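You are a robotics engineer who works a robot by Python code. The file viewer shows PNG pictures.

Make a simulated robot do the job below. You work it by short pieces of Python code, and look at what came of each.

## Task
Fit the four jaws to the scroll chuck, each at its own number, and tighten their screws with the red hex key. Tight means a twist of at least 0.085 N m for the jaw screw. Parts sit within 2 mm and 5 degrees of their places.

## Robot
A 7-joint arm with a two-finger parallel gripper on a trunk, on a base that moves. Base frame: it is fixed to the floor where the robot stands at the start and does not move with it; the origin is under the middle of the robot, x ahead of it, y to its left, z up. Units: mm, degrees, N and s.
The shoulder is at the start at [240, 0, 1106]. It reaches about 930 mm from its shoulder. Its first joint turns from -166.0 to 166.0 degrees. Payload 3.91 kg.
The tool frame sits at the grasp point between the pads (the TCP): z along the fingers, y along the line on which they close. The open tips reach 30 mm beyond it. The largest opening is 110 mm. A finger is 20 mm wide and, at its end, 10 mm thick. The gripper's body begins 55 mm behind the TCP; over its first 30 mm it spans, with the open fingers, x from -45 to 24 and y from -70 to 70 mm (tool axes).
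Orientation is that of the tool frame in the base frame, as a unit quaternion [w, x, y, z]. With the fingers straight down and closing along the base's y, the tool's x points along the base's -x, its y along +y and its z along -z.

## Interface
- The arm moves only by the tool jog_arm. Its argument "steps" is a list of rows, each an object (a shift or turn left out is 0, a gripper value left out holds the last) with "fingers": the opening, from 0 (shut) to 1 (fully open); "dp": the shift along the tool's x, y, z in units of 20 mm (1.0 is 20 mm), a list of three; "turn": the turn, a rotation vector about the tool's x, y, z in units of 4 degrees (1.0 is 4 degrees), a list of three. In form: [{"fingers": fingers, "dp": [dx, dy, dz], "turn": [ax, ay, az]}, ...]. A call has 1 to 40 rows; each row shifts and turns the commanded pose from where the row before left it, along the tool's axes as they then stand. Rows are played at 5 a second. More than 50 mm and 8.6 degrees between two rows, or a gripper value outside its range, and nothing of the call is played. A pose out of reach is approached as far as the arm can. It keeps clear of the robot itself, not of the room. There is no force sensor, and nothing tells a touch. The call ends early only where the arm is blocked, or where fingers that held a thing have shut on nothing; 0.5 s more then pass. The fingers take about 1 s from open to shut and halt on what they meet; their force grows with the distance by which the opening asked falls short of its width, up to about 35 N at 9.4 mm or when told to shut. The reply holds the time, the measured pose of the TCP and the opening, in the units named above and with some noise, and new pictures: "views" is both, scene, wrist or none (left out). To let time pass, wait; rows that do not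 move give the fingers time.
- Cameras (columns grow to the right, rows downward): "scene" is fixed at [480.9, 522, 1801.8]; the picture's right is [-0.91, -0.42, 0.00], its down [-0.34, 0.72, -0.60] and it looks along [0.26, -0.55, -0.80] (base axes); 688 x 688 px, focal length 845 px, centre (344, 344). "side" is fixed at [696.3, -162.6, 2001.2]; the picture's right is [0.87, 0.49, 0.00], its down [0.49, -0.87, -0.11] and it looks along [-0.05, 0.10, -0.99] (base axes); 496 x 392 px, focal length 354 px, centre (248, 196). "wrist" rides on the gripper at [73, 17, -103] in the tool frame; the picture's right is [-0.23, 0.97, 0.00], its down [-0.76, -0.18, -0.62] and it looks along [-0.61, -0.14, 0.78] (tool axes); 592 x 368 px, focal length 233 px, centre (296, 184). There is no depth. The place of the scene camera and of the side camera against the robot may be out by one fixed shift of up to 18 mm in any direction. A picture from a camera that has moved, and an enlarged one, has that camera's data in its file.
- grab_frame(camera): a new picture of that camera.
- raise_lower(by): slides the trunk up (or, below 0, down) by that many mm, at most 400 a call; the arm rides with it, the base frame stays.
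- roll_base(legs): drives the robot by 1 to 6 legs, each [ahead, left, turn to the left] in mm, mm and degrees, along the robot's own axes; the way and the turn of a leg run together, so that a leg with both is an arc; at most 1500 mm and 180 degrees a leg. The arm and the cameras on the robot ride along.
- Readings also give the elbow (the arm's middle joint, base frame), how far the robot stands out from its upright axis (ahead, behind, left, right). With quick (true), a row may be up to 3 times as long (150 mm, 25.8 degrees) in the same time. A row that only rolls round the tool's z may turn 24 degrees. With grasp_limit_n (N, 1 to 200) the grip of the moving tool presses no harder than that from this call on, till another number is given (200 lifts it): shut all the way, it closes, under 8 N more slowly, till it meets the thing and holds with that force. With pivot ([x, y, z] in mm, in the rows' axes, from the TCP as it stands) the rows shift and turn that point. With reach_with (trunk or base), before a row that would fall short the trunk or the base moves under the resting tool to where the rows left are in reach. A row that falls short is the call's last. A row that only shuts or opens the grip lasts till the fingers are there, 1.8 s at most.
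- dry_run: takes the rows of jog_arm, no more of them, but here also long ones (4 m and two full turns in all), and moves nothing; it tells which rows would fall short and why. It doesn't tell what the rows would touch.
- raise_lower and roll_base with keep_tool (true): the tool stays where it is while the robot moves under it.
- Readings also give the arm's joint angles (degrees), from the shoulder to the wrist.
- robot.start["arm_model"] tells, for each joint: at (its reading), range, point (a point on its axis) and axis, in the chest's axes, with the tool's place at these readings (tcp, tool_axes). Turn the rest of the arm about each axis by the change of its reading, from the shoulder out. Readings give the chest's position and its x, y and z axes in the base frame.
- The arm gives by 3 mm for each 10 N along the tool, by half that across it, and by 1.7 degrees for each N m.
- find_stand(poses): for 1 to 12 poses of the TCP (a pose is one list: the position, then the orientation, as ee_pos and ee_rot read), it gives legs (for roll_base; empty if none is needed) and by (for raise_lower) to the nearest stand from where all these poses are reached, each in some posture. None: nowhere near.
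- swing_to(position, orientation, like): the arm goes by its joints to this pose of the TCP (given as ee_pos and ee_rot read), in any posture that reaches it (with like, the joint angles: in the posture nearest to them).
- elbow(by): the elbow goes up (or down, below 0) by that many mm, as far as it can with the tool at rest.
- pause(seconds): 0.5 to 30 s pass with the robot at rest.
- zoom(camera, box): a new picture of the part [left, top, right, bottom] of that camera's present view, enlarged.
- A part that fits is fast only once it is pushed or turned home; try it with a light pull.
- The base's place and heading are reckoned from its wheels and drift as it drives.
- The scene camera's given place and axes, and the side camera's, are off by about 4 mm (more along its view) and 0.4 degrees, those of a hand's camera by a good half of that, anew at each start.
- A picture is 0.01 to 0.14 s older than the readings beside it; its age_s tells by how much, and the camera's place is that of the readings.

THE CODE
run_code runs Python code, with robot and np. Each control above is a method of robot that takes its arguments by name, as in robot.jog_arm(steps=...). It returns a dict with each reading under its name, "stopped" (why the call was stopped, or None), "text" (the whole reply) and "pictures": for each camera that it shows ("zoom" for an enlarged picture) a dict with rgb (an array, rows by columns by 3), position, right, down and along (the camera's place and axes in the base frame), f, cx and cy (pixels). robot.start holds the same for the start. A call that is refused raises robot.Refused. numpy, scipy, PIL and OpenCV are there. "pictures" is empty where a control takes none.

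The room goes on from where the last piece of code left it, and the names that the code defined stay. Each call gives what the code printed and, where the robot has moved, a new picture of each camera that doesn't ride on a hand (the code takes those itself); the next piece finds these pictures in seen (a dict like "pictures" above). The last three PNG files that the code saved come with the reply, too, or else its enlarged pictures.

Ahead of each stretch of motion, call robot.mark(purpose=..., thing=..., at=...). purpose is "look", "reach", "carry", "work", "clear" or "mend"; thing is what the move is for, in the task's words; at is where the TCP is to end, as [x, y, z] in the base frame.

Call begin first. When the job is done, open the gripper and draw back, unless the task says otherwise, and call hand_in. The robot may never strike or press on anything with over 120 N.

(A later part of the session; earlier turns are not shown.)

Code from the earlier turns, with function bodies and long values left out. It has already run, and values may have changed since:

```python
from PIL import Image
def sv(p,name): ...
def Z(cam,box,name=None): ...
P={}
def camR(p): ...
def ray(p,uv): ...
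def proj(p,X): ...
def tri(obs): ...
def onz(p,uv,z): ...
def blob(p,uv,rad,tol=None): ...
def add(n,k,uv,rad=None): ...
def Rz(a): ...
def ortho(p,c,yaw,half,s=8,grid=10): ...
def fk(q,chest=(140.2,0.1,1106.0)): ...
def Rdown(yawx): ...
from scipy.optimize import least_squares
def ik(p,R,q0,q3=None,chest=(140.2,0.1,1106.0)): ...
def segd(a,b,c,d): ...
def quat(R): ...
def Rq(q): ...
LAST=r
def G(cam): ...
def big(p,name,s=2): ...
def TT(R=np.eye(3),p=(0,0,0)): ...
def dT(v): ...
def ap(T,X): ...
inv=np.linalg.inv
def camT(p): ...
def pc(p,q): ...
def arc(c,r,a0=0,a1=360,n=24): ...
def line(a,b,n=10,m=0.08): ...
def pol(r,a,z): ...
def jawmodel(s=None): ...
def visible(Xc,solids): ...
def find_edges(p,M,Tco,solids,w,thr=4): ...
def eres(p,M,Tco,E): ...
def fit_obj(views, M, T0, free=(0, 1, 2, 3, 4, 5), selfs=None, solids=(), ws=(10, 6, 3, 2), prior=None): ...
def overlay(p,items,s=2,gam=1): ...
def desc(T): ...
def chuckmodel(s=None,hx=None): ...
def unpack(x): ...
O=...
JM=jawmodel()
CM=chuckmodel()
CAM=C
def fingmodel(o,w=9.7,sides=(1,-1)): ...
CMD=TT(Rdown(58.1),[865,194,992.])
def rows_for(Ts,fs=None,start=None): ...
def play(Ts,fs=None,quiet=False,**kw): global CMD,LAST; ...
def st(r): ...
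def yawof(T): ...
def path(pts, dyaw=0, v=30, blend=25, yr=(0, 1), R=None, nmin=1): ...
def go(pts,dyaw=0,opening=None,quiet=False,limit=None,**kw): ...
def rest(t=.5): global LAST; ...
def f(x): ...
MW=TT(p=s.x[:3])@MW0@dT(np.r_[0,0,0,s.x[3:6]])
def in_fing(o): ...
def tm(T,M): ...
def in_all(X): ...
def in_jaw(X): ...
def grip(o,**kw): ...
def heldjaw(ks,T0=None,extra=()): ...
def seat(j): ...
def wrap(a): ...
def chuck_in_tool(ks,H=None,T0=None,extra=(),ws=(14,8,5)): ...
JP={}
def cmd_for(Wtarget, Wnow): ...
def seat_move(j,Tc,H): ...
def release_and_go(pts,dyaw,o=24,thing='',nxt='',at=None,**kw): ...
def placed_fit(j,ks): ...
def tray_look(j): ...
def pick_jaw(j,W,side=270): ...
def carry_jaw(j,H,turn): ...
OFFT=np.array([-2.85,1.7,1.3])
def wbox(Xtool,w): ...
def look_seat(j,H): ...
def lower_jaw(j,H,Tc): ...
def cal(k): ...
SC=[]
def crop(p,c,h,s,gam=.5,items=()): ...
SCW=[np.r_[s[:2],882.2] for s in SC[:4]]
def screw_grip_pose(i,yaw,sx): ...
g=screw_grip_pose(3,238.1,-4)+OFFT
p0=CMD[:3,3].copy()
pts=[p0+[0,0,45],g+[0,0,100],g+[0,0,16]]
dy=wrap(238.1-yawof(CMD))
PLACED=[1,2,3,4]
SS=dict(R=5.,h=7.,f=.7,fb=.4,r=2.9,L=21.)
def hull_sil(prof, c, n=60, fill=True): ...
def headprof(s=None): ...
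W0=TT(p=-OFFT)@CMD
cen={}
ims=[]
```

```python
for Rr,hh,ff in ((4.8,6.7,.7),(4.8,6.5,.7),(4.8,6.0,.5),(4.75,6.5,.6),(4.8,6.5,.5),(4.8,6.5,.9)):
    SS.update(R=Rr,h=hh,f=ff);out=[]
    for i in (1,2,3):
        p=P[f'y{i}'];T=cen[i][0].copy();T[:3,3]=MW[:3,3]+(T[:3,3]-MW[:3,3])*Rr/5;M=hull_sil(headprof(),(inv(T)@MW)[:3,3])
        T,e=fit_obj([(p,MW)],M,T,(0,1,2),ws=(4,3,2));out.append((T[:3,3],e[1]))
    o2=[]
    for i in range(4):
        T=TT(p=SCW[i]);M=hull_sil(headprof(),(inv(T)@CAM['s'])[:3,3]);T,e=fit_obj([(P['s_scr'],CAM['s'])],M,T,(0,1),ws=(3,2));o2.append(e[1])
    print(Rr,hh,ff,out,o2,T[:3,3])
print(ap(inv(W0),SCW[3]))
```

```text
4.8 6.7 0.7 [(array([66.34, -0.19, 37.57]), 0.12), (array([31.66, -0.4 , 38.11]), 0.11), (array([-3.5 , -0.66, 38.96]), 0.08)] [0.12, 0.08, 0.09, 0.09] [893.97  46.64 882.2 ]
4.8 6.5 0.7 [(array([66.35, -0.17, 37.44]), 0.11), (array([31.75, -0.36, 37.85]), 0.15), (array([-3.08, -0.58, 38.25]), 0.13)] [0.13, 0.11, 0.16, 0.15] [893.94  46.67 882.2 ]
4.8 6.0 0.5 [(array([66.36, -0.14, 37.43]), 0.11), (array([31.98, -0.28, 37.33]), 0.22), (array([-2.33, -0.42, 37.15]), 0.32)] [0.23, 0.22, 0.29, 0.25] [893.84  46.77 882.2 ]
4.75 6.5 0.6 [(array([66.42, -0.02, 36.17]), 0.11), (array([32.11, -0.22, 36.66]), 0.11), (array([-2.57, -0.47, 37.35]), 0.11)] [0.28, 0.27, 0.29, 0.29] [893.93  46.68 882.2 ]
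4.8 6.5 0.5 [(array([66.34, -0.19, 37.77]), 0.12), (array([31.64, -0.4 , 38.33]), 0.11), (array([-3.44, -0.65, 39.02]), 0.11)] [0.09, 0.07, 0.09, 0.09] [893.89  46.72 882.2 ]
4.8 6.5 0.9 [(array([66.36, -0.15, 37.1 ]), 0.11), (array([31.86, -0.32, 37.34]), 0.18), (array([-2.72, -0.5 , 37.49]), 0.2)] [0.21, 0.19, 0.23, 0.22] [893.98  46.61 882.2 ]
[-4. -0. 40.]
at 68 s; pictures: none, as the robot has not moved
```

```python
SS.update(R=4.8,h=6.6,f=.7)
def screw_in_tool(X0,k='y',ws=(22,12,6,3),so=()):
    P[k]=p=Z('wrist',wbox(np.array(X0)+[0,0,6],99));T=TT(Rdown(0),X0);M=hull_sil(headprof(),(inv(T)@MW)[:3,3])
    T,e=fit_obj([(p,MW)],M,T,(0,1),None,so,ws=ws);T,e=fit_obj([(p,MW)],M,T,(0,1,2),None,so,ws=(4,3,2));print('screw in tool',T[:3,3],e)
    Image.fromarray(overlay(p,[ap(inv(MW)@T,M[:,:3])],2,.5)).save('a.png');return T[:3,3]
X=screw_in_tool([-4,0,39])
def pick_screw(X,sx,name):
    g=ap(CMD,X-[sx,0,24.0]);robot.mark(purpose='reach',thing=name,at=list(g))
    Ts=path([g],v=7);play(Ts+[Ts[-1]],[None]*len(Ts)+[0]);assert 7<LAST['opening']<10.5
pick_screw(X,-4,'jaw screw 1')
P['yg']=Z('wrist',wbox([-4,0,30],99));P['yg2']=Z('wrist',wbox([31,0,27],99));P['yg1']=Z('wrist',wbox([66,0,27],99))
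def hole(j): return (ap(JP[j],[34.95,0,0])+ap(seat(j),[34.95,0,0]))/2
def carry_screw(j,sx,dy=0,hov=30):
    R=Rz(dy)@CMD[:3,:3];pe=hole(j)+[0,0,12]-R@[sx,0,24]+OFFT;p0=CMD[:3,3].copy()
    robot.mark(purpose='carry',thing=f'jaw screw {j}',at=list(pe))
    Ts=path([np.r_[p0[:2],pe[2]+48],pe+[0,0,48],pe+[0,0,hov-12]],dy,v=34,blend=60,yr=(.1,.9));play(Ts)
carry_screw(1,-4,hov=32)
def look_screw(j,sx):
    c=ap(inv(CMD)@TT(p=OFFT)@O[0],[0,0,6])
    P['xa']=Z('wrist',wbox((c+[sx,0,45])/2,230));P['xb']=Z('wrist',wbox([sx,0,40],99));P['xc']=Z('wrist',wbox([sx,0,50],160))
    return chuck_in_tool(('xa','xb','xc'),extra=[(lambda X:(np.hypot(X[...,0]-sx,X[...,1])<np.where(X[...,2]<32,6,4.5))&(X[...,2]>23)&(X[...,2]<47),np.eye(4))])
Tc,M=look_screw(1,-4)
Image.fromarray(overlay(P['xb'],[ap(inv(MW)@Tc,M[:,:3])[len(CM):]],2,.6)).save('a.png');P['s8']=Z('scene',[290,380,405,495],'b.png')
Image.fromarray(overlay(P['yg'],[],2,.6)).save('c.png')
```

```text
screw in tool [-3.26 -0.62 38.57] (55, 0.1, 53)
t 69.2 cmd [888.81  44.2  908.93] ee-cmd [ 0.99 -0.3  -1.13] fk-cmd [-0.14  0.64 -0.55] drot [ 0.04  0.16 -0.1 ] open 8.3 q [-35.0, 95.3, 97.4, 62.8, -98.2, -85.9, -85.2] chest 1105.5
t 72.1 cmd [685.64  30.64 992.14] ee-cmd [ 0.26 -1.64 -2.24] fk-cmd [-0.51  1.41 -0.61] drot [ 0.04  0.16 -0.1 ] open 8.3 q [-62.1, 106.1, 86.8, 112.9, -106.2, -86.7, -108.8] chest 1106.1
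tool in world p=[688.97  29.89 990.27] yaw=238.07 ztilt=[-0.05  0.09] (739, 0.16, 729) cmd-world [-3.33  0.75  1.87] 0.03
at 72 s; pictures: scene, side, a.png, b.png, c.png
```

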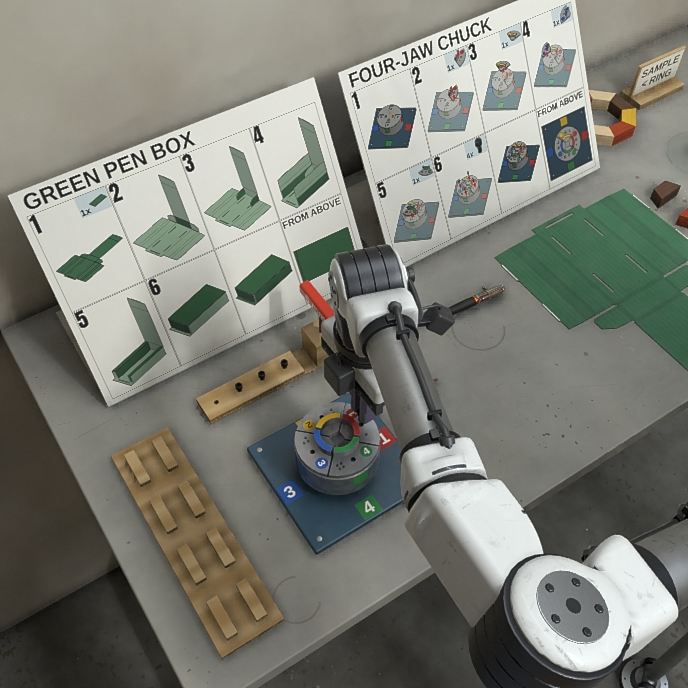

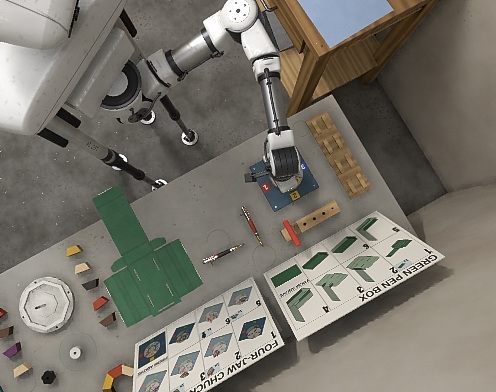

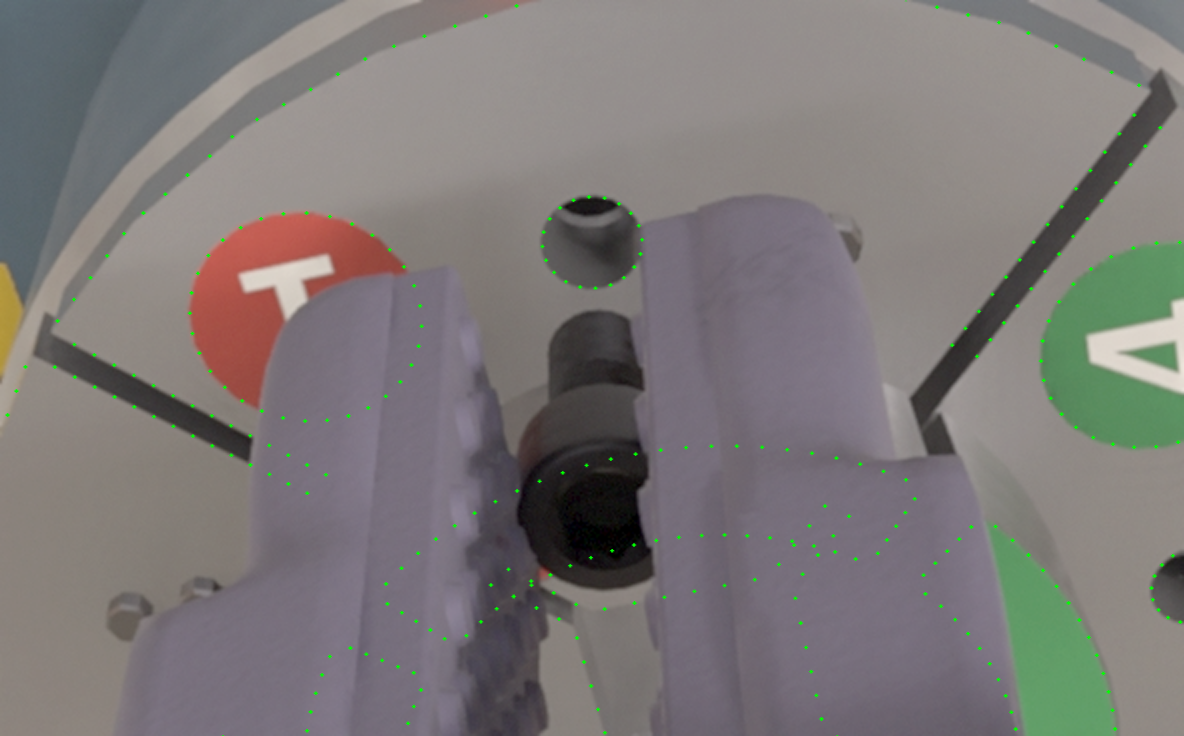

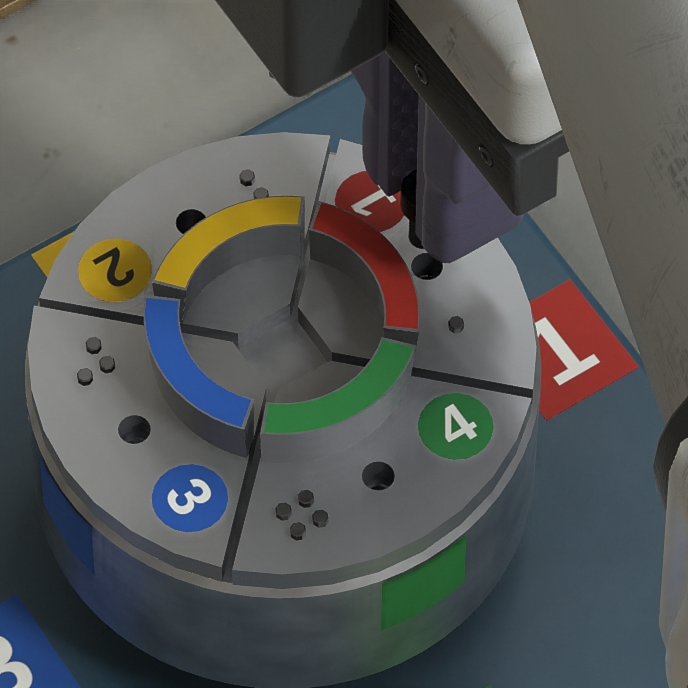

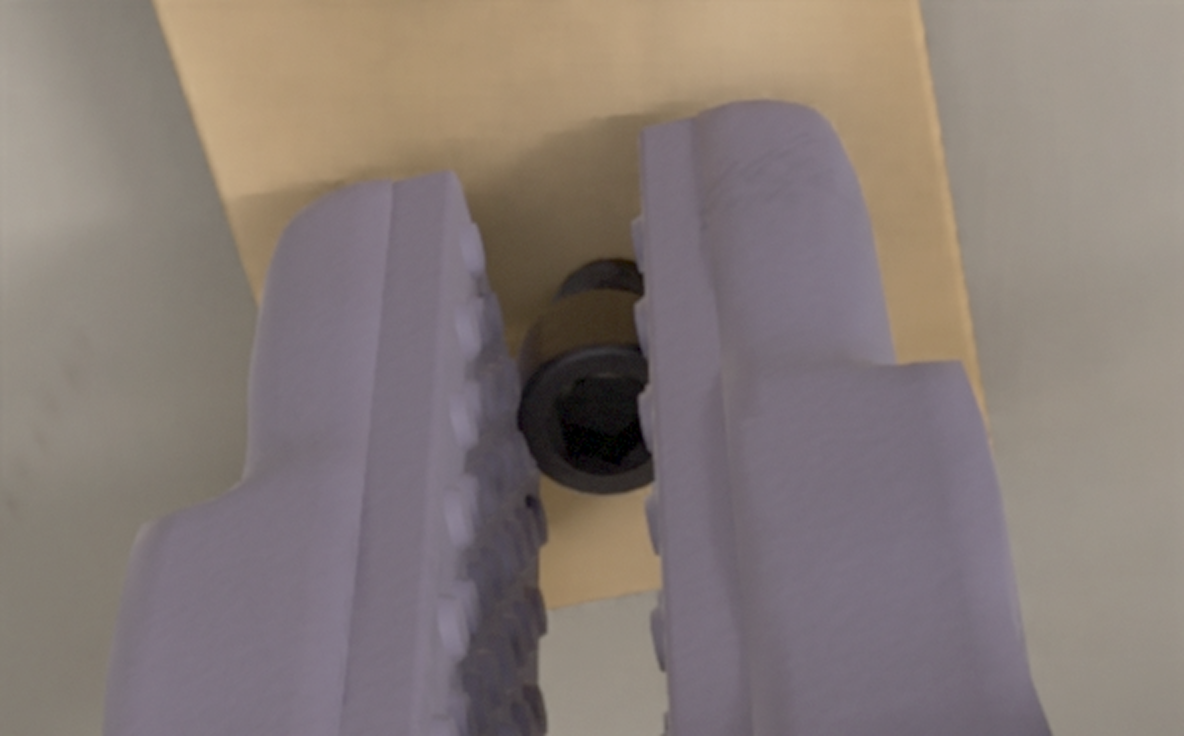

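```python
for k,X0 in (('yg1',[66,0,24]),('yg2',[31,0,24])):
    T=TT(Rdown(0),X0);M_=hull_sil(headprof(),(inv(T)@MW)[:3,3]);T,e=fit_obj([(P[k],MW)],M_,T,(0,1),ws=(22,12,6,3));T,e=fit_obj([(P[k],MW)],M_,T,(0,1,2),ws=(4,3,2));print(k,T[:3,3],e)
def in_screw(X):
    r=np.hypot(X[...,0],X[...,1]);return (r<SS['R']-.15)&(X[...,2]<-.15)&(X[...,2]>-SS['h']+.15)
def screwmodel(c,L=None,r=None):
    L=L or SS['L'];r=r or SS['r']
    return np.vstack([hull_sil(headprof(),c),hull_sil([(r,-SS['h']),(r,-L+.5),(r-.5,-L)],c,50)])
so=[(in_fing(LAST['opening']+.8),np.eye(4))]
T=TT(Rdown(0),[-4,0,23.5]);M_=hull_sil(headprof(),(inv(T)@MW)[:3,3])
for k in('yg','xb'):
    T1,e=fit_obj([(P[k],MW)],M_,T,(0,1),None,so,ws=(14,8,4,2));print(k,T1[:3,3],e)
    T2_,e=fit_obj([(P[k],MW)],M_,T1,(0,1,2),None,so,ws=(3,2));print(k,T2_[:3,3],e)
c=(inv(T1)@MW)[:3,3];W=O[0]@inv(Tc)
Image.fromarray(np.hstack([crop(P['xb'],(298,222),85,3,.5,[ap(inv(MW)@T1,screwmodel(c,L)[:,:3])]) for L in(18,19,20)])).save('a.png')
cs=(inv(W@T1)@CAM['s'])[:3,3]
Image.fromarray(np.hstack([crop(P['s8'],(420,215),60,4,.4,[ap(inv(CAM['s'])@W@T1,screwmodel(cs,L)[:,:3])]) for L in(18,19,20)])).save('b.png')
```

```text
yg1 [65.74  0.83 22.67] (61, 0.12, 59)
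yg2 [31.12  0.81 23.19] (62, 0.16, 54)
yg [-3.68  0.14 23.5 ] (18, 0.21, 18)
yg [-3.97  0.06 23.98] (20, 0.07, 20)
xb [-3.67  0.11 23.5 ] (23, 0.09, 23)
xb [-3.82  0.06 23.76] (24, 0.07, 24)
at 72 s; pictures: a.png, b.png
```

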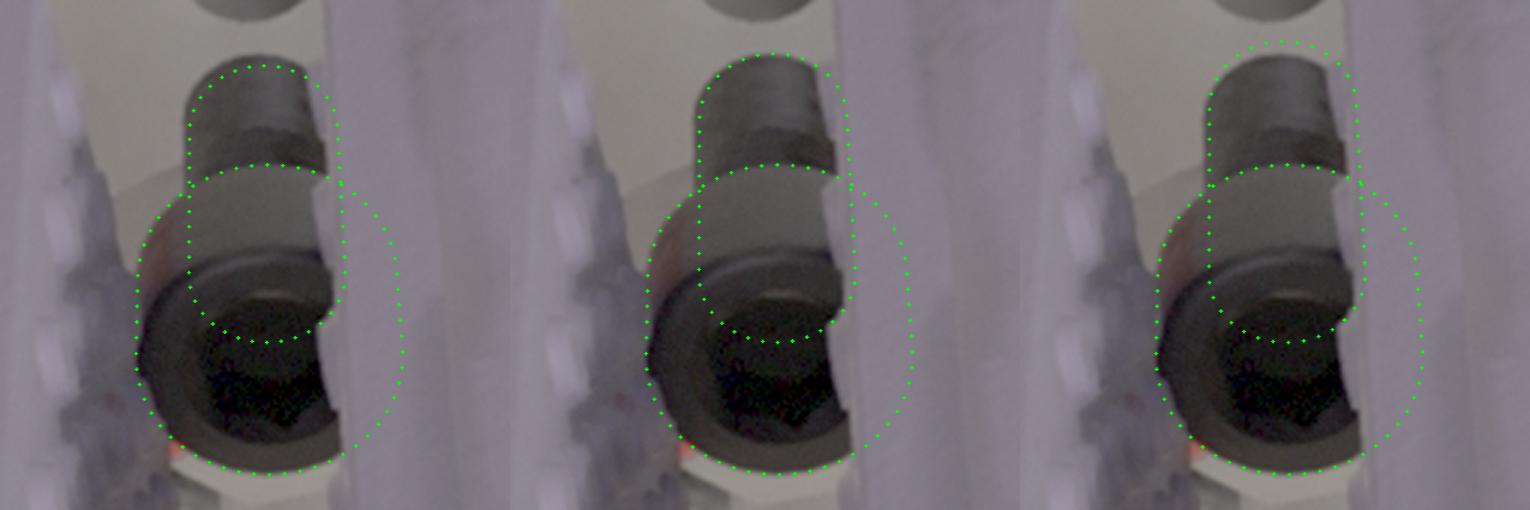

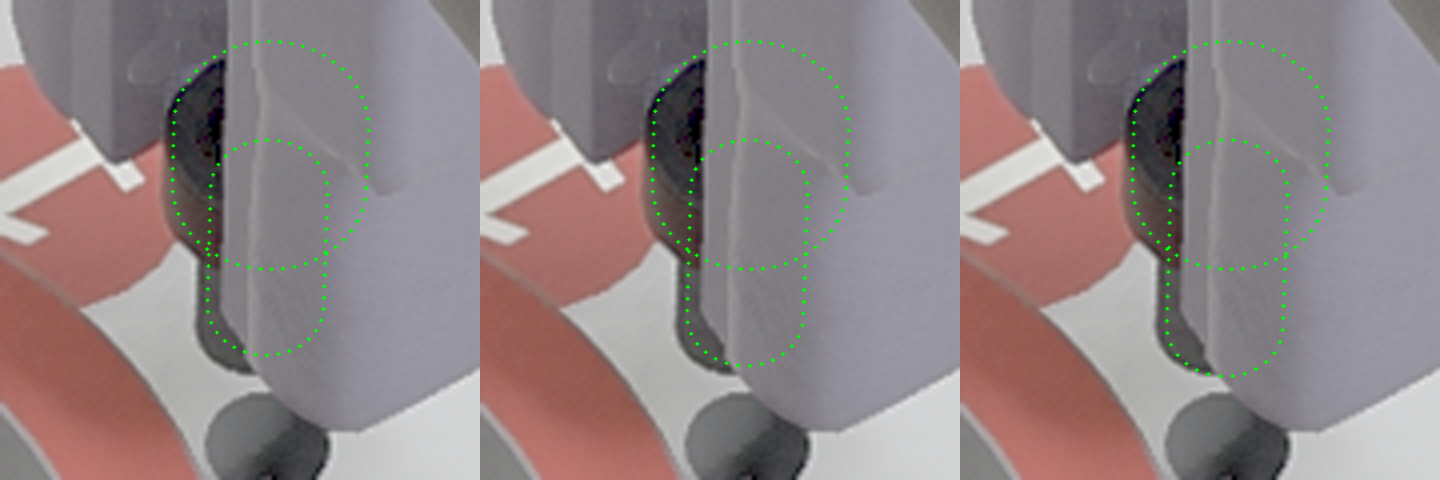

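```python
SS.update(r=3.0,L=19.2)
Cs=inv(W)@CAM['s']
Mw=screwmodel(c);Ms=screwmodel(cs)
def jointfit(T,views,so,free=(0,1,2),ws=(5,3,2)):
    free=list(free)
    for w in ws:
        Ms=[screwmodel((inv(T)@C)[:3,3]) for p,C in views]
        Es=[find_edges(p,M,inv(C)@T,[(in_screw,inv(C)@T)]+[(f,inv(C)@S) for f,S in so],w if p['f']<2000 else max(2,w*.6),thr=2.5) for (p,C),M in zip(views,Ms)]
        def mk(x): v=np.zeros(6);v[free]=x;return T@dT(v)
        s=least_squares(lambda x:np.concatenate([eres(p,M,inv(C)@mk(x),E) for (p,C),M,E in zip(views,Ms,Es)]+[.02*x]),np.zeros(len(free)),loss='soft_l1',f_scale=.4);T=mk(s.x)
    return T,([len(E[0]) for E in Es],round(float(np.median(np.abs(s.fun))),2))
for L in(18.6,19.,19.4,19.8):
    SS['L']=L;T3,e=jointfit(T2_,[(P['xb'],MW),(P['s8'],Cs)],so);print(L,T3[:3,3],e)
SS['L']=19.2;HS,e=jointfit(T2_,[(P['xb'],MW),(P['s8'],Cs)],so)
def tip_err(j,Tc,HS):
    W=O[0]@inv(Tc);tip=ap(W@HS,[0,0,-SS['L']]);d=tip-ap(JP[j],[34.95,0,0]);print('tip - jaw hole',d);return d,CMD[:3,3]-W[:3,3]
d,now=tip_err(1,Tc,HS)
pe=CMD[:3,3]-d+.6*(OFFT-now)
go([pe+[0,0,7],pe+[0,0,2]],v=4,blend=2);Tc,M=look_screw(1,-4);d,now=tip_err(1,Tc,HS)
Image.fromarray(overlay(P['xb'],[ap(inv(MW)@Tc,M[:,:3])[len(CM):]],2,.6)).save('a.png')
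```

```text
18.6 [-3.55  0.03 23.37] ([36, 0], 0.32)
19.0 [-4.3  -0.16 24.58] ([35, 0], 0.21)
19.4 [-5.15 -0.38 25.95] ([34, 0], 0.22)
19.8 [-6.29 -0.67 27.76] ([31, 0], 0.3)
tip - jaw hole [ 0.92  1.31 11.06]
t 73.3 cmd [685.01  29.9  982.74] ee-cmd [ 1.39 -0.6  -0.04] fk-cmd [-0.81  1.14  0.18] drot [ 0.04  0.16 -0.1 ] open 8.3 q [-62.0, 105.5, 87.6, 113.5, -105.2, -86.1, -109.3] chest 1106.1
tool in world p=[688.    28.75 981.65] yaw=238.06 ztilt=[-0.03  0.1 ] (645, 0.18, 631) cmd-world [-2.99  1.15  1.09] 0.04
tip - jaw hole [-0.04  0.18  2.44]
at 73 s; pictures: scene, side, a.png
```

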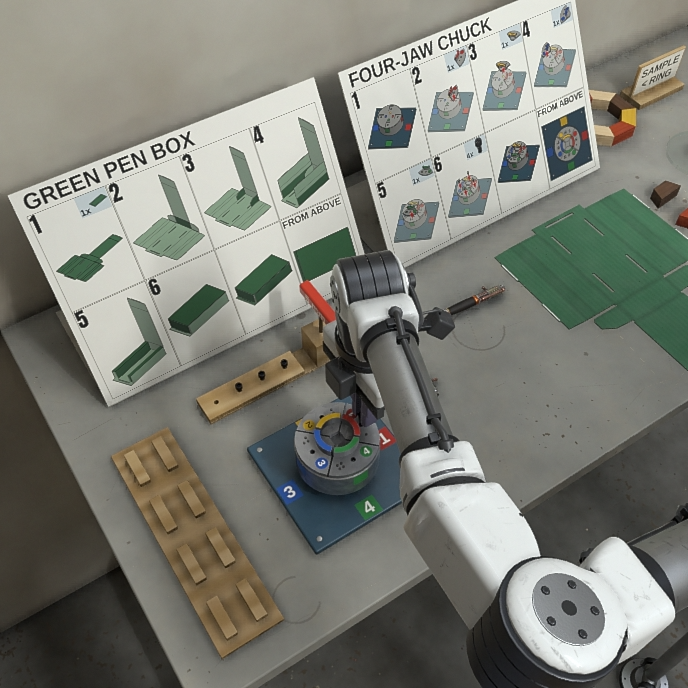

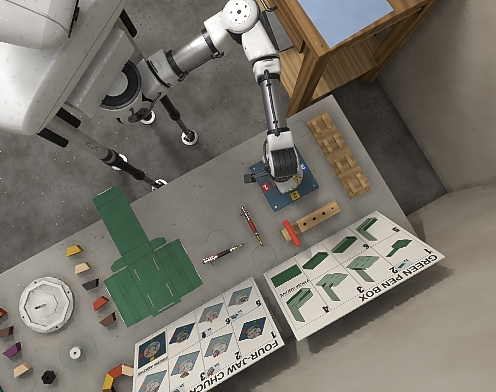

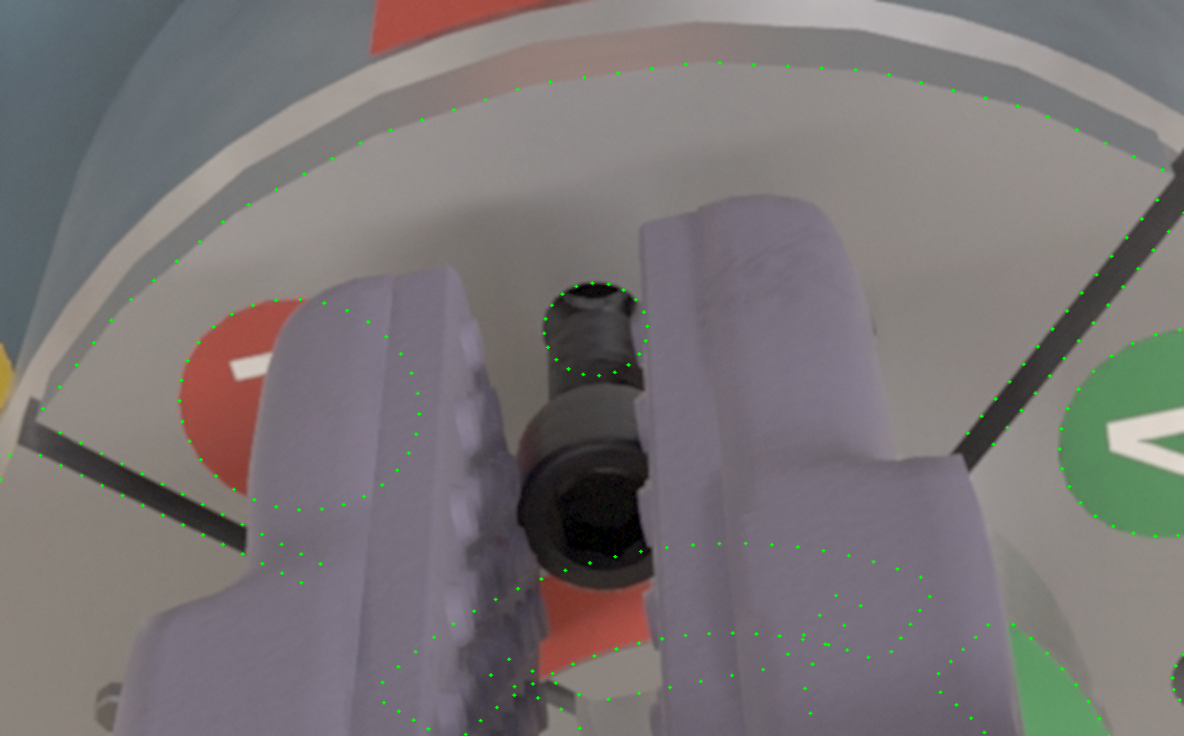

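```python
def in_fing2(o):
    def fn(X):
        y=np.abs(X[...,1])-o/2
        return (np.abs(X[...,0])<10.3)&(X[...,2]<30.5)&(y>0)&(y<10.8)&(X[...,2]>-40)
    return fn
P['s9']=Z('scene',[290,380,405,495]);W9=O[0]@inv(Tc);Cs9=inv(W9)@CAM['s']
so=[(in_fing2(LAST['opening']),np.eye(4))]
for L in(18.4,18.6,18.8,19.,19.2):
    SS['L']=L;T3,e=jointfit(T2_,[(P['xb'],MW),(P['s8'],Cs),(P['s9'],Cs9)],so);print(L,T3[:3,3],e);tip_err(1,Tc,T3)
SS['L']=18.8;HS,e=jointfit(T2_,[(P['xb'],MW),(P['s8'],Cs),(P['s9'],Cs9)],so)
Image.fromarray(np.hstack([crop(P[k],(420,230),60,4,.4,[ap(inv(C)@HS,screwmodel(cs)[:,:3]),ap(inv(CAM['s'])@JP[1],JM[:,:3])]) for k,C in(('s8',Cs),('s9',Cs9))])).save('b.png')
```

```text
18.4 [-4.15 -0.05 24.35] ([33, 30, 30], 0.21)
tip - jaw hole [-0.49 -0.16  4.06]
18.6 [-4.14 -0.05 24.35] ([35, 30, 29], 0.22)
tip - jaw hole [-0.49 -0.17  3.86]
18.8 [-4.12 -0.06 24.32] ([35, 30, 28], 0.16)
tip - jaw hole [-0.49 -0.19  3.69]
19.0 [-4.11 -0.07 24.28] ([36, 30, 27], 0.19)
tip - jaw hole [-0.49 -0.2   3.53]
19.2 [-4.1  -0.07 24.24] ([37, 30, 28], 0.21)
tip - jaw hole [-0.49 -0.22  3.37]
at 73 s; pictures: b.png
```

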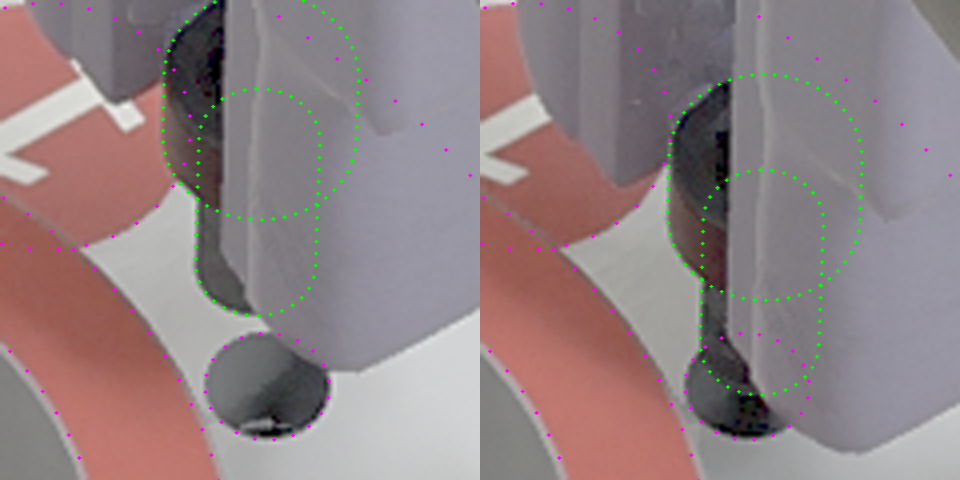

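```python
d,now=tip_err(1,Tc,HS);pe=CMD[:3,3]-d*[.85,.85,1];R1=CMD[:3,:3].copy()
play([TT(R1,pe+[0,0,z]) for z in (3.0,2.0,.8,-.5,-2,-3.5)]);Tc,M=look_screw(1,-4)
def held_screw(HS):
    T,e=fit_obj([(P['xb'],MW)],hull_sil(headprof(),(inv(HS)@MW)[:3,3]),HS,(0,1),None,[(in_fing(LAST['opening']+.8),np.eye(4))],ws=(14,8,4,2));print('screw in tool',T[:3,3],e);return T
held_screw(HS);d,now=tip_err(1,Tc,HS)
Image.fromarray(overlay(P['xb'],[ap(inv(MW)@Tc,M[:,:3])[len(CM):]],2,.6)).save('a.png')
```

```text
tip - jaw hole [-0.49 -0.19  3.69]
t 74.9 cmd [685.43  30.06 975.55] ee-cmd [-0.73  0.34 -0.75] fk-cmd [-1.01  0.62 -0.31] drot [ 0.04  0.16 -0.1 ] open 8.3 q [-61.9, 104.8, 88.3, 113.7, -104.4, -85.6, -109.4] chest 1106.1
tool in world p=[688.23  28.92 974.11] yaw=238.07 ztilt=[-0.04  0.05] (561, 0.19, 545) cmd-world [-2.8   1.15  1.44] 0.03
screw in tool [-4.12 -0.   24.32] (22, 0.13, 22)
tip - jaw hole [-0.27 -0.06 -3.86]
at 75 s; pictures: scene, side, a.png
```

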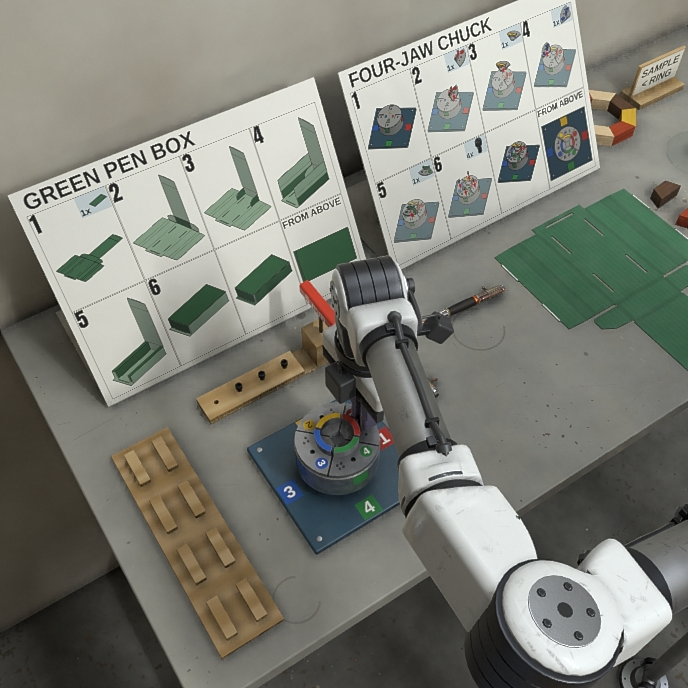

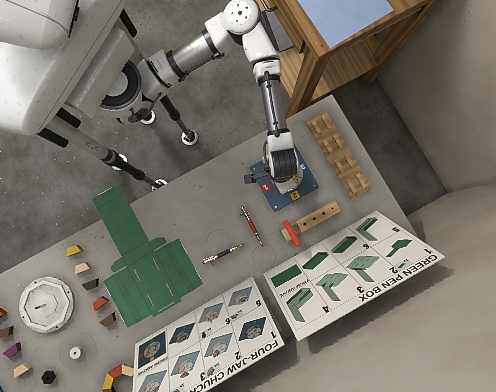

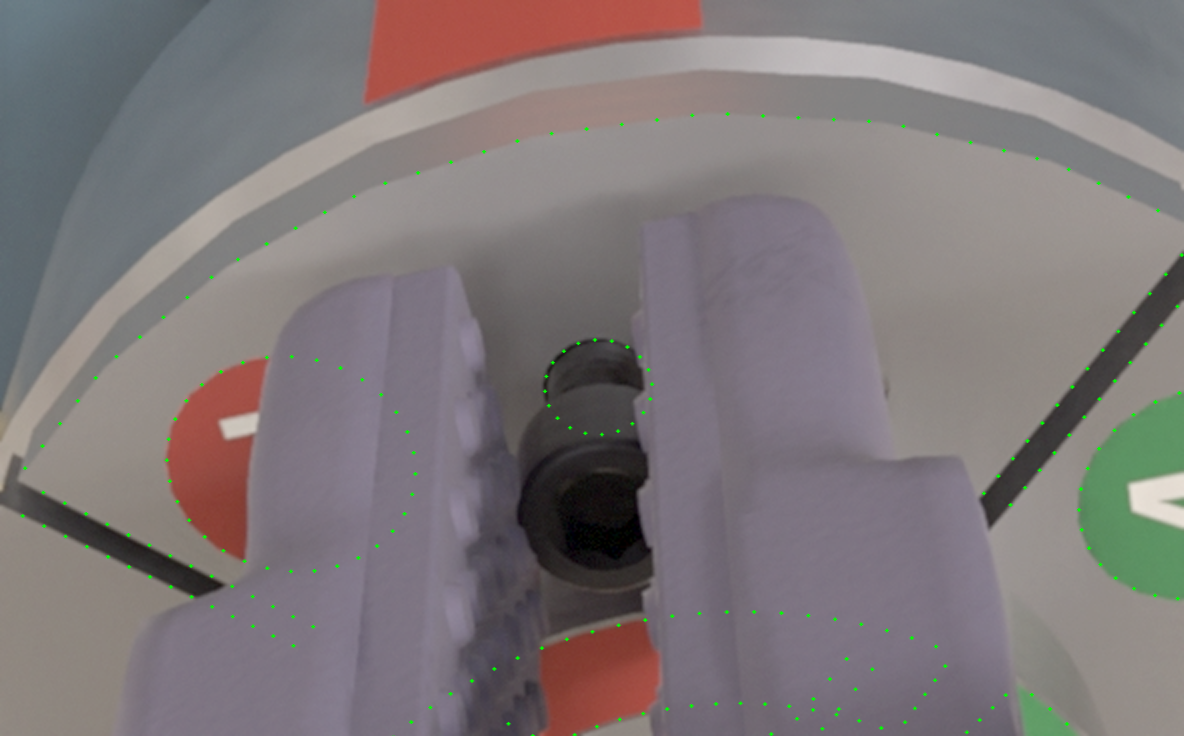

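```python
go([CMD[:3,3]+[0,-.1,-7]],v=2.2);Tc,M=look_screw(1,-4)
held_screw(HS);d,now=tip_err(1,Tc,HS)
Image.fromarray(overlay(P['xb'],[ap(inv(MW)@Tc,M[:,:3])[len(CM):]],2,.6)).save('a.png')
```

```text
t 76.1 cmd [685.43  29.96 968.55] ee-cmd [ 0.07 -1.36  1.65] fk-cmd [-0.84  0.76  1.78] drot [-0.06  0.1  -0.1 ] open 8.2 q [-61.8, 104.4, 88.8, 113.8, -103.8, -85.3, -109.6] chest 1106.2
tool in world p=[688.28  28.69 969.3 ] yaw=238.07 ztilt=[-0.    0.08] (477, 0.2, 457) cmd-world [-2.85  1.28 -0.75] 0.03
screw in tool [-4.05 -0.07 24.32] (16, 0.17, 16)
tip - jaw hole [-0.18 -0.28 -8.66]
at 76 s; pictures: scene, side, a.png
```

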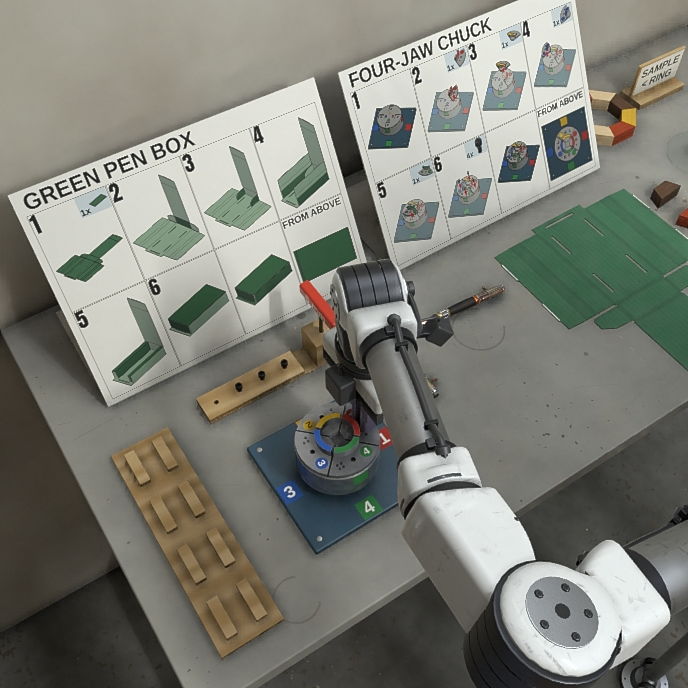

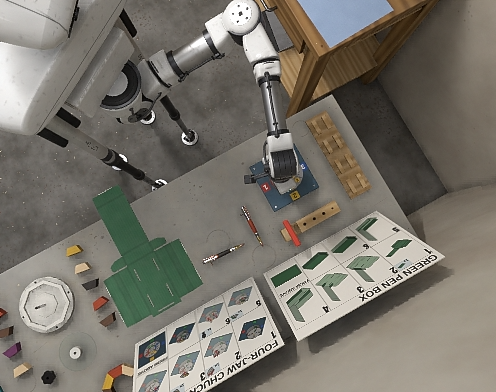

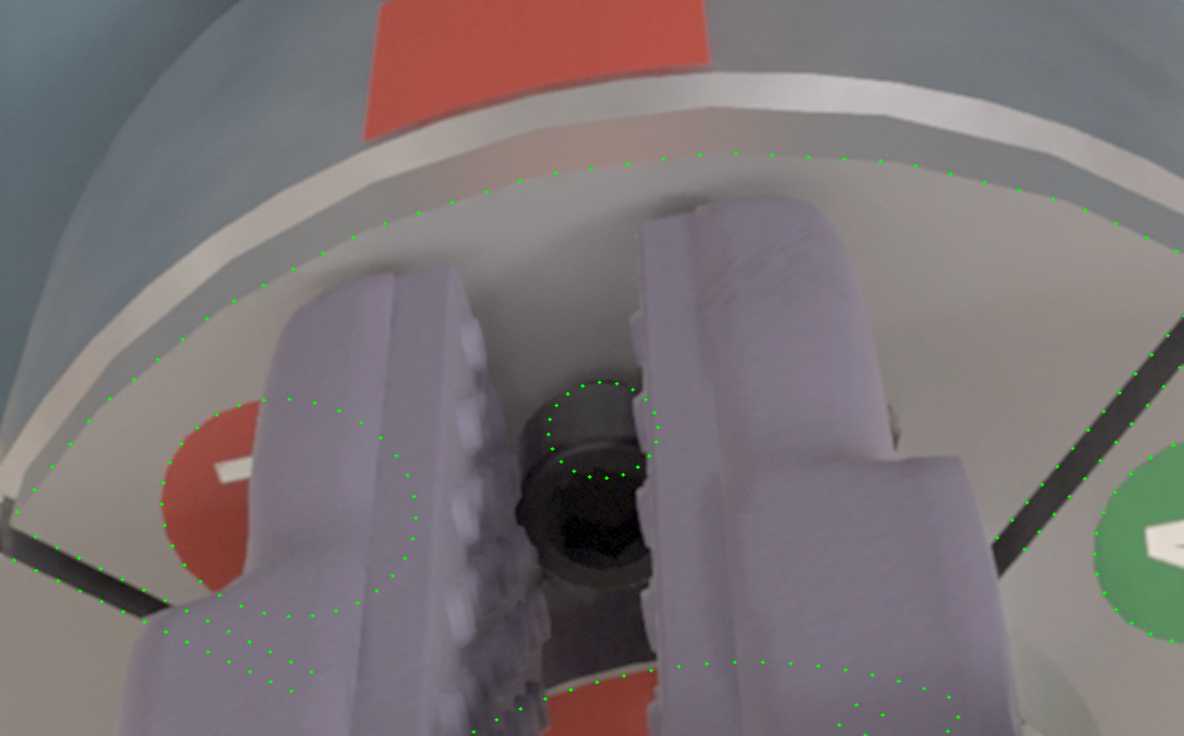

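```python
for s_ in SCW: s_[2]=882.9
def release_screw_and_go(pts,dyaw,thing,nxt,at,o=20,o2=None,**kw):
    robot.mark(purpose='clear',thing=thing,at=list(CMD[:3,3]+[0,0,45]));T=CMD.copy();T[2,3]+=1.3;play([T,T],[None,o/110],quiet=True)
    robot.mark(purpose='reach',thing=nxt,at=list(at));Ts=path(pts,dyaw,**kw)
    return play(Ts,None if o2 is None else [None]*3+[o2/110]*(len(Ts)-3))
g=screw_grip_pose(2,148.1,4)+OFFT;p0=CMD[:3,3].copy()
release_screw_and_go([p0+[0,0,45],g+[0,0,102],g+[0,0,16]],wrap(148.1-yawof(CMD)),'jaw screw 1','jaw screw 2',g,v=34,blend=55,yr=(.12,.9))
X=screw_in_tool([4,0,40])
P['s6']=Z('scene',[290,380,405,495],'b.png')
```

```text
t 81.4 cmd [875.79  16.76 924.2 ] ee-cmd [-0.29 -0.16 -0.9 ] fk-cmd [-0.73  1.32 -0.53] drot [ 0.22 -0.06  0.1 ] open 20.2 q [-35.5, 94.0, 92.2, 68.1, -94.2, -89.5, -0.7] chest 1105.5
screw in tool [ 3.91 -1.04 38.66] (62, 0.1, 54)
at 81 s; pictures: scene, side, a.png, b.png
```

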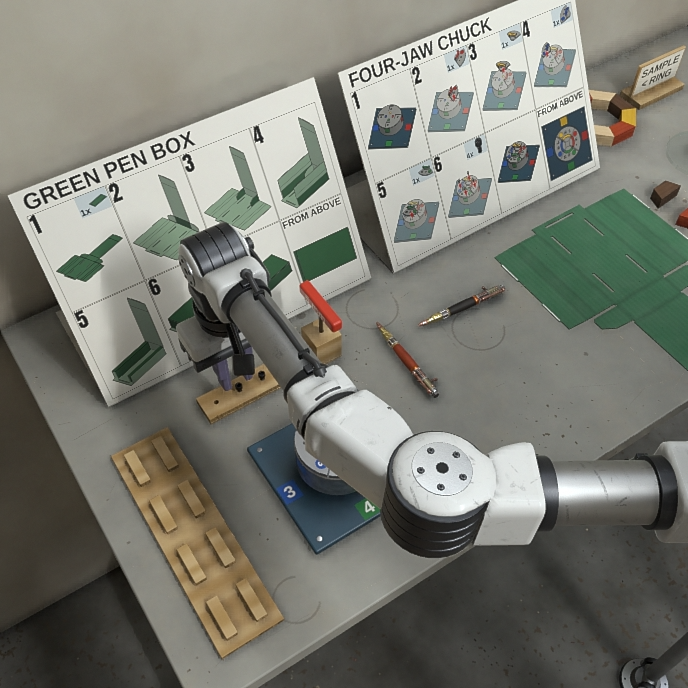

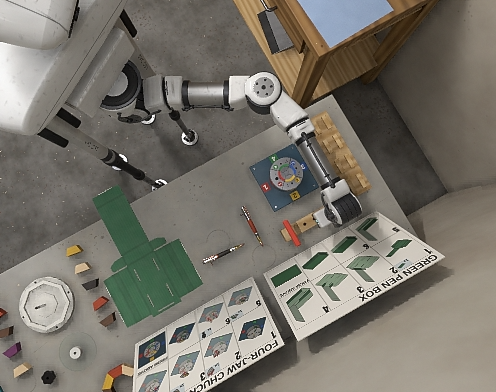

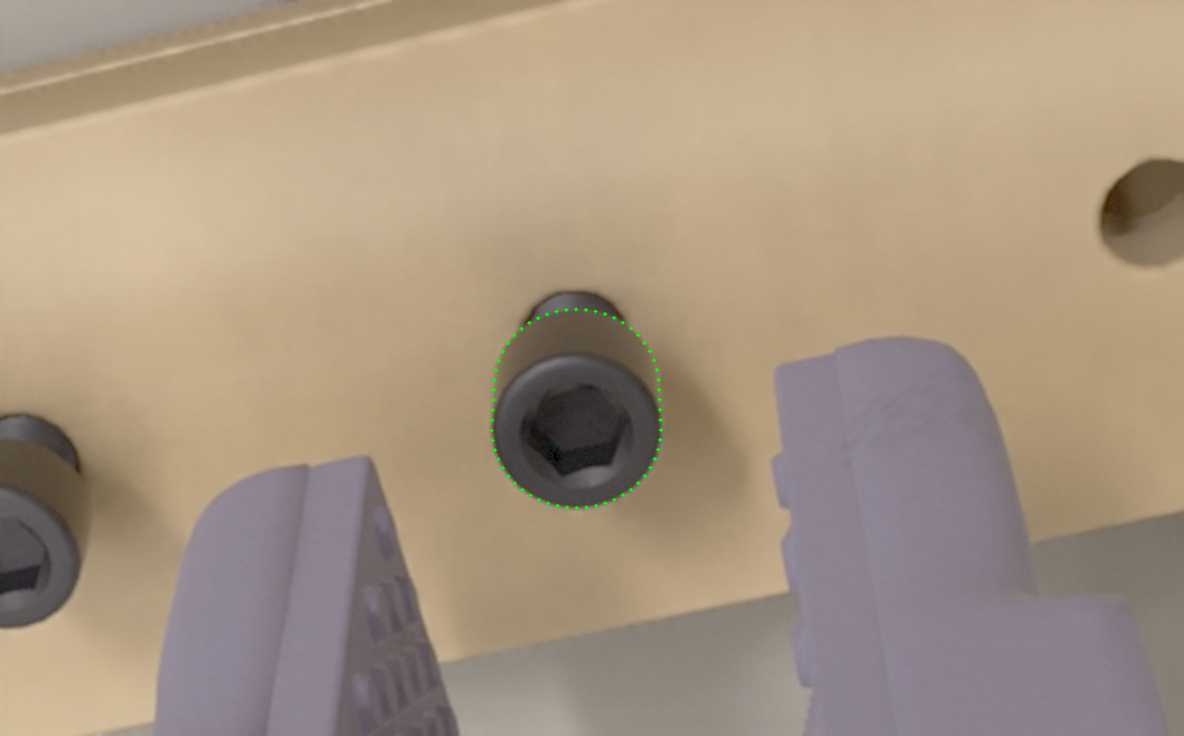

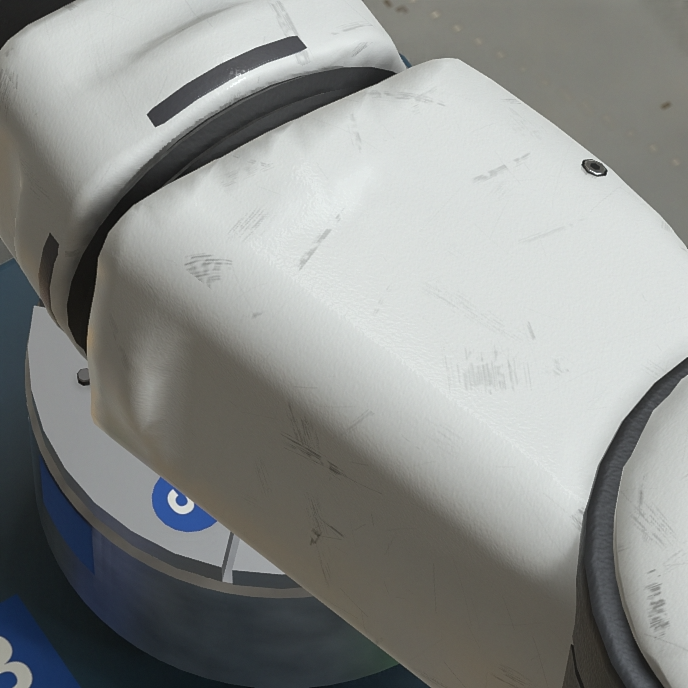

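```python
P['d6']=Z('side',[246,141,328,207])
for j in PLACED: JP[j]=placed_fit(j,('d6',))
OFFT=np.array([-3.1,1.1,1.5])
pick_screw(X,4,'jaw screw 2');carry_screw(2,4,hov=30)
def measure_held(j,sx):
    Tc,M=look_screw(j,sx);so=[(in_fing(LAST['opening']+.8),np.eye(4))]+[(in_jaw,Tc@inv(O[0])@JP[i]) for i in PLACED]
    T=TT(Rdown(0),[sx,0,24.2]);T,e=fit_obj([(P['xb'],MW)],hull_sil(headprof(),(inv(T)@MW)[:3,3]),T,(0,1),None,so,ws=(14,8,4,2));print('z fixed',T[:3,3],e)
    T2,e=jointfit(T,[(P['xb'],MW)],so);print('free',T2[:3,3],e)
    T3=T2.copy();T3[1,3]=-.06;T3,e=jointfit(T3,[(P['xb'],MW)],so,(0,2));print('y fixed',T3[:3,3],e)
    P['s8']=Z('scene',[280,380,395,495]);Cs=Tc@inv(O[0])@CAM['s']
    Image.fromarray(np.hstack([overlay(P['xb'],[ap(inv(MW)@T3,screwmodel((inv(T3)@MW)[:3,3])[:,:3]),ap(inv(MW)@Tc,M[:,:3])[len(CM):]],2,.6)[:,200:1000],crop(P['s8'],pc(P['s8'],ap(inv(Cs)@T3,[0,0,-12])),92,4,.5,[ap(inv(Cs)@T3,screwmodel((inv(T3)@Cs)[:3,3])[:,:3])])])).save('a.png')
    return Tc,T3
Tc,HS=measure_held(2,4);d,now=tip_err(2,Tc,HS)
```

```text
placed 1 p=[-0.37  0.08  0.  ] yaw=359.81 ztilt=[0. 0.] hole [34.63 -0.03  0.  ] (191, 0.09, 176)
placed 2 p=[-0.23 -0.5   0.  ] yaw=0.56 ztilt=[0. 0.] hole [34.77 -0.16  0.  ] (191, 0.07, 181)
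placed 3 p=[-0.25 -0.42  0.  ] yaw=0.19 ztilt=[0. 0.] hole [34.75 -0.31  0.  ] (191, 0.07, 189)
placed 4 p=[-0.32  0.15  0.  ] yaw=359.80 ztilt=[0. 0.] hole [34.68  0.03  0.  ] (191, 0.07, 191)
t 83.0 cmd [875.31  15.83 909.54] ee-cmd [-0.61  0.67  0.46] fk-cmd [-1.76  0.9  -0.5 ] drot [0.25 0.05 0.1 ] open 9.0 q [-35.6, 92.7, 92.6, 68.6, -93.2, -88.7, -1.1] chest 1105.5
t 85.4 cmd [738.8   42.4  990.34] ee-cmd [-1.3  -0.5  -2.74] fk-cmd [-2.37  1.7  -1.44] drot [ 0.17  0.19 -0.04] open 9.0 q [-56.8, 99.6, 84.8, 102.1, -100.6, -93.2, -14.2] chest 1105.4
tool in world p=[740.27  41.45 987.87] yaw=148.23 ztilt=[-0.25  0.18] (993, 0.17, 979) cmd-world [-1.46  0.95  2.47] -0.13
z fixed [ 3.37  0.1  24.2 ] (30, 0.18, 30)
free [ 3.36  0.08 24.24] ([48], 0.12)
y fixed [ 2.92 -0.06 25.07] ([52], 0.23)
tip - jaw hole [-0.81 -0.33  9.18]
at 85 s; pictures: scene, side, a.png
```

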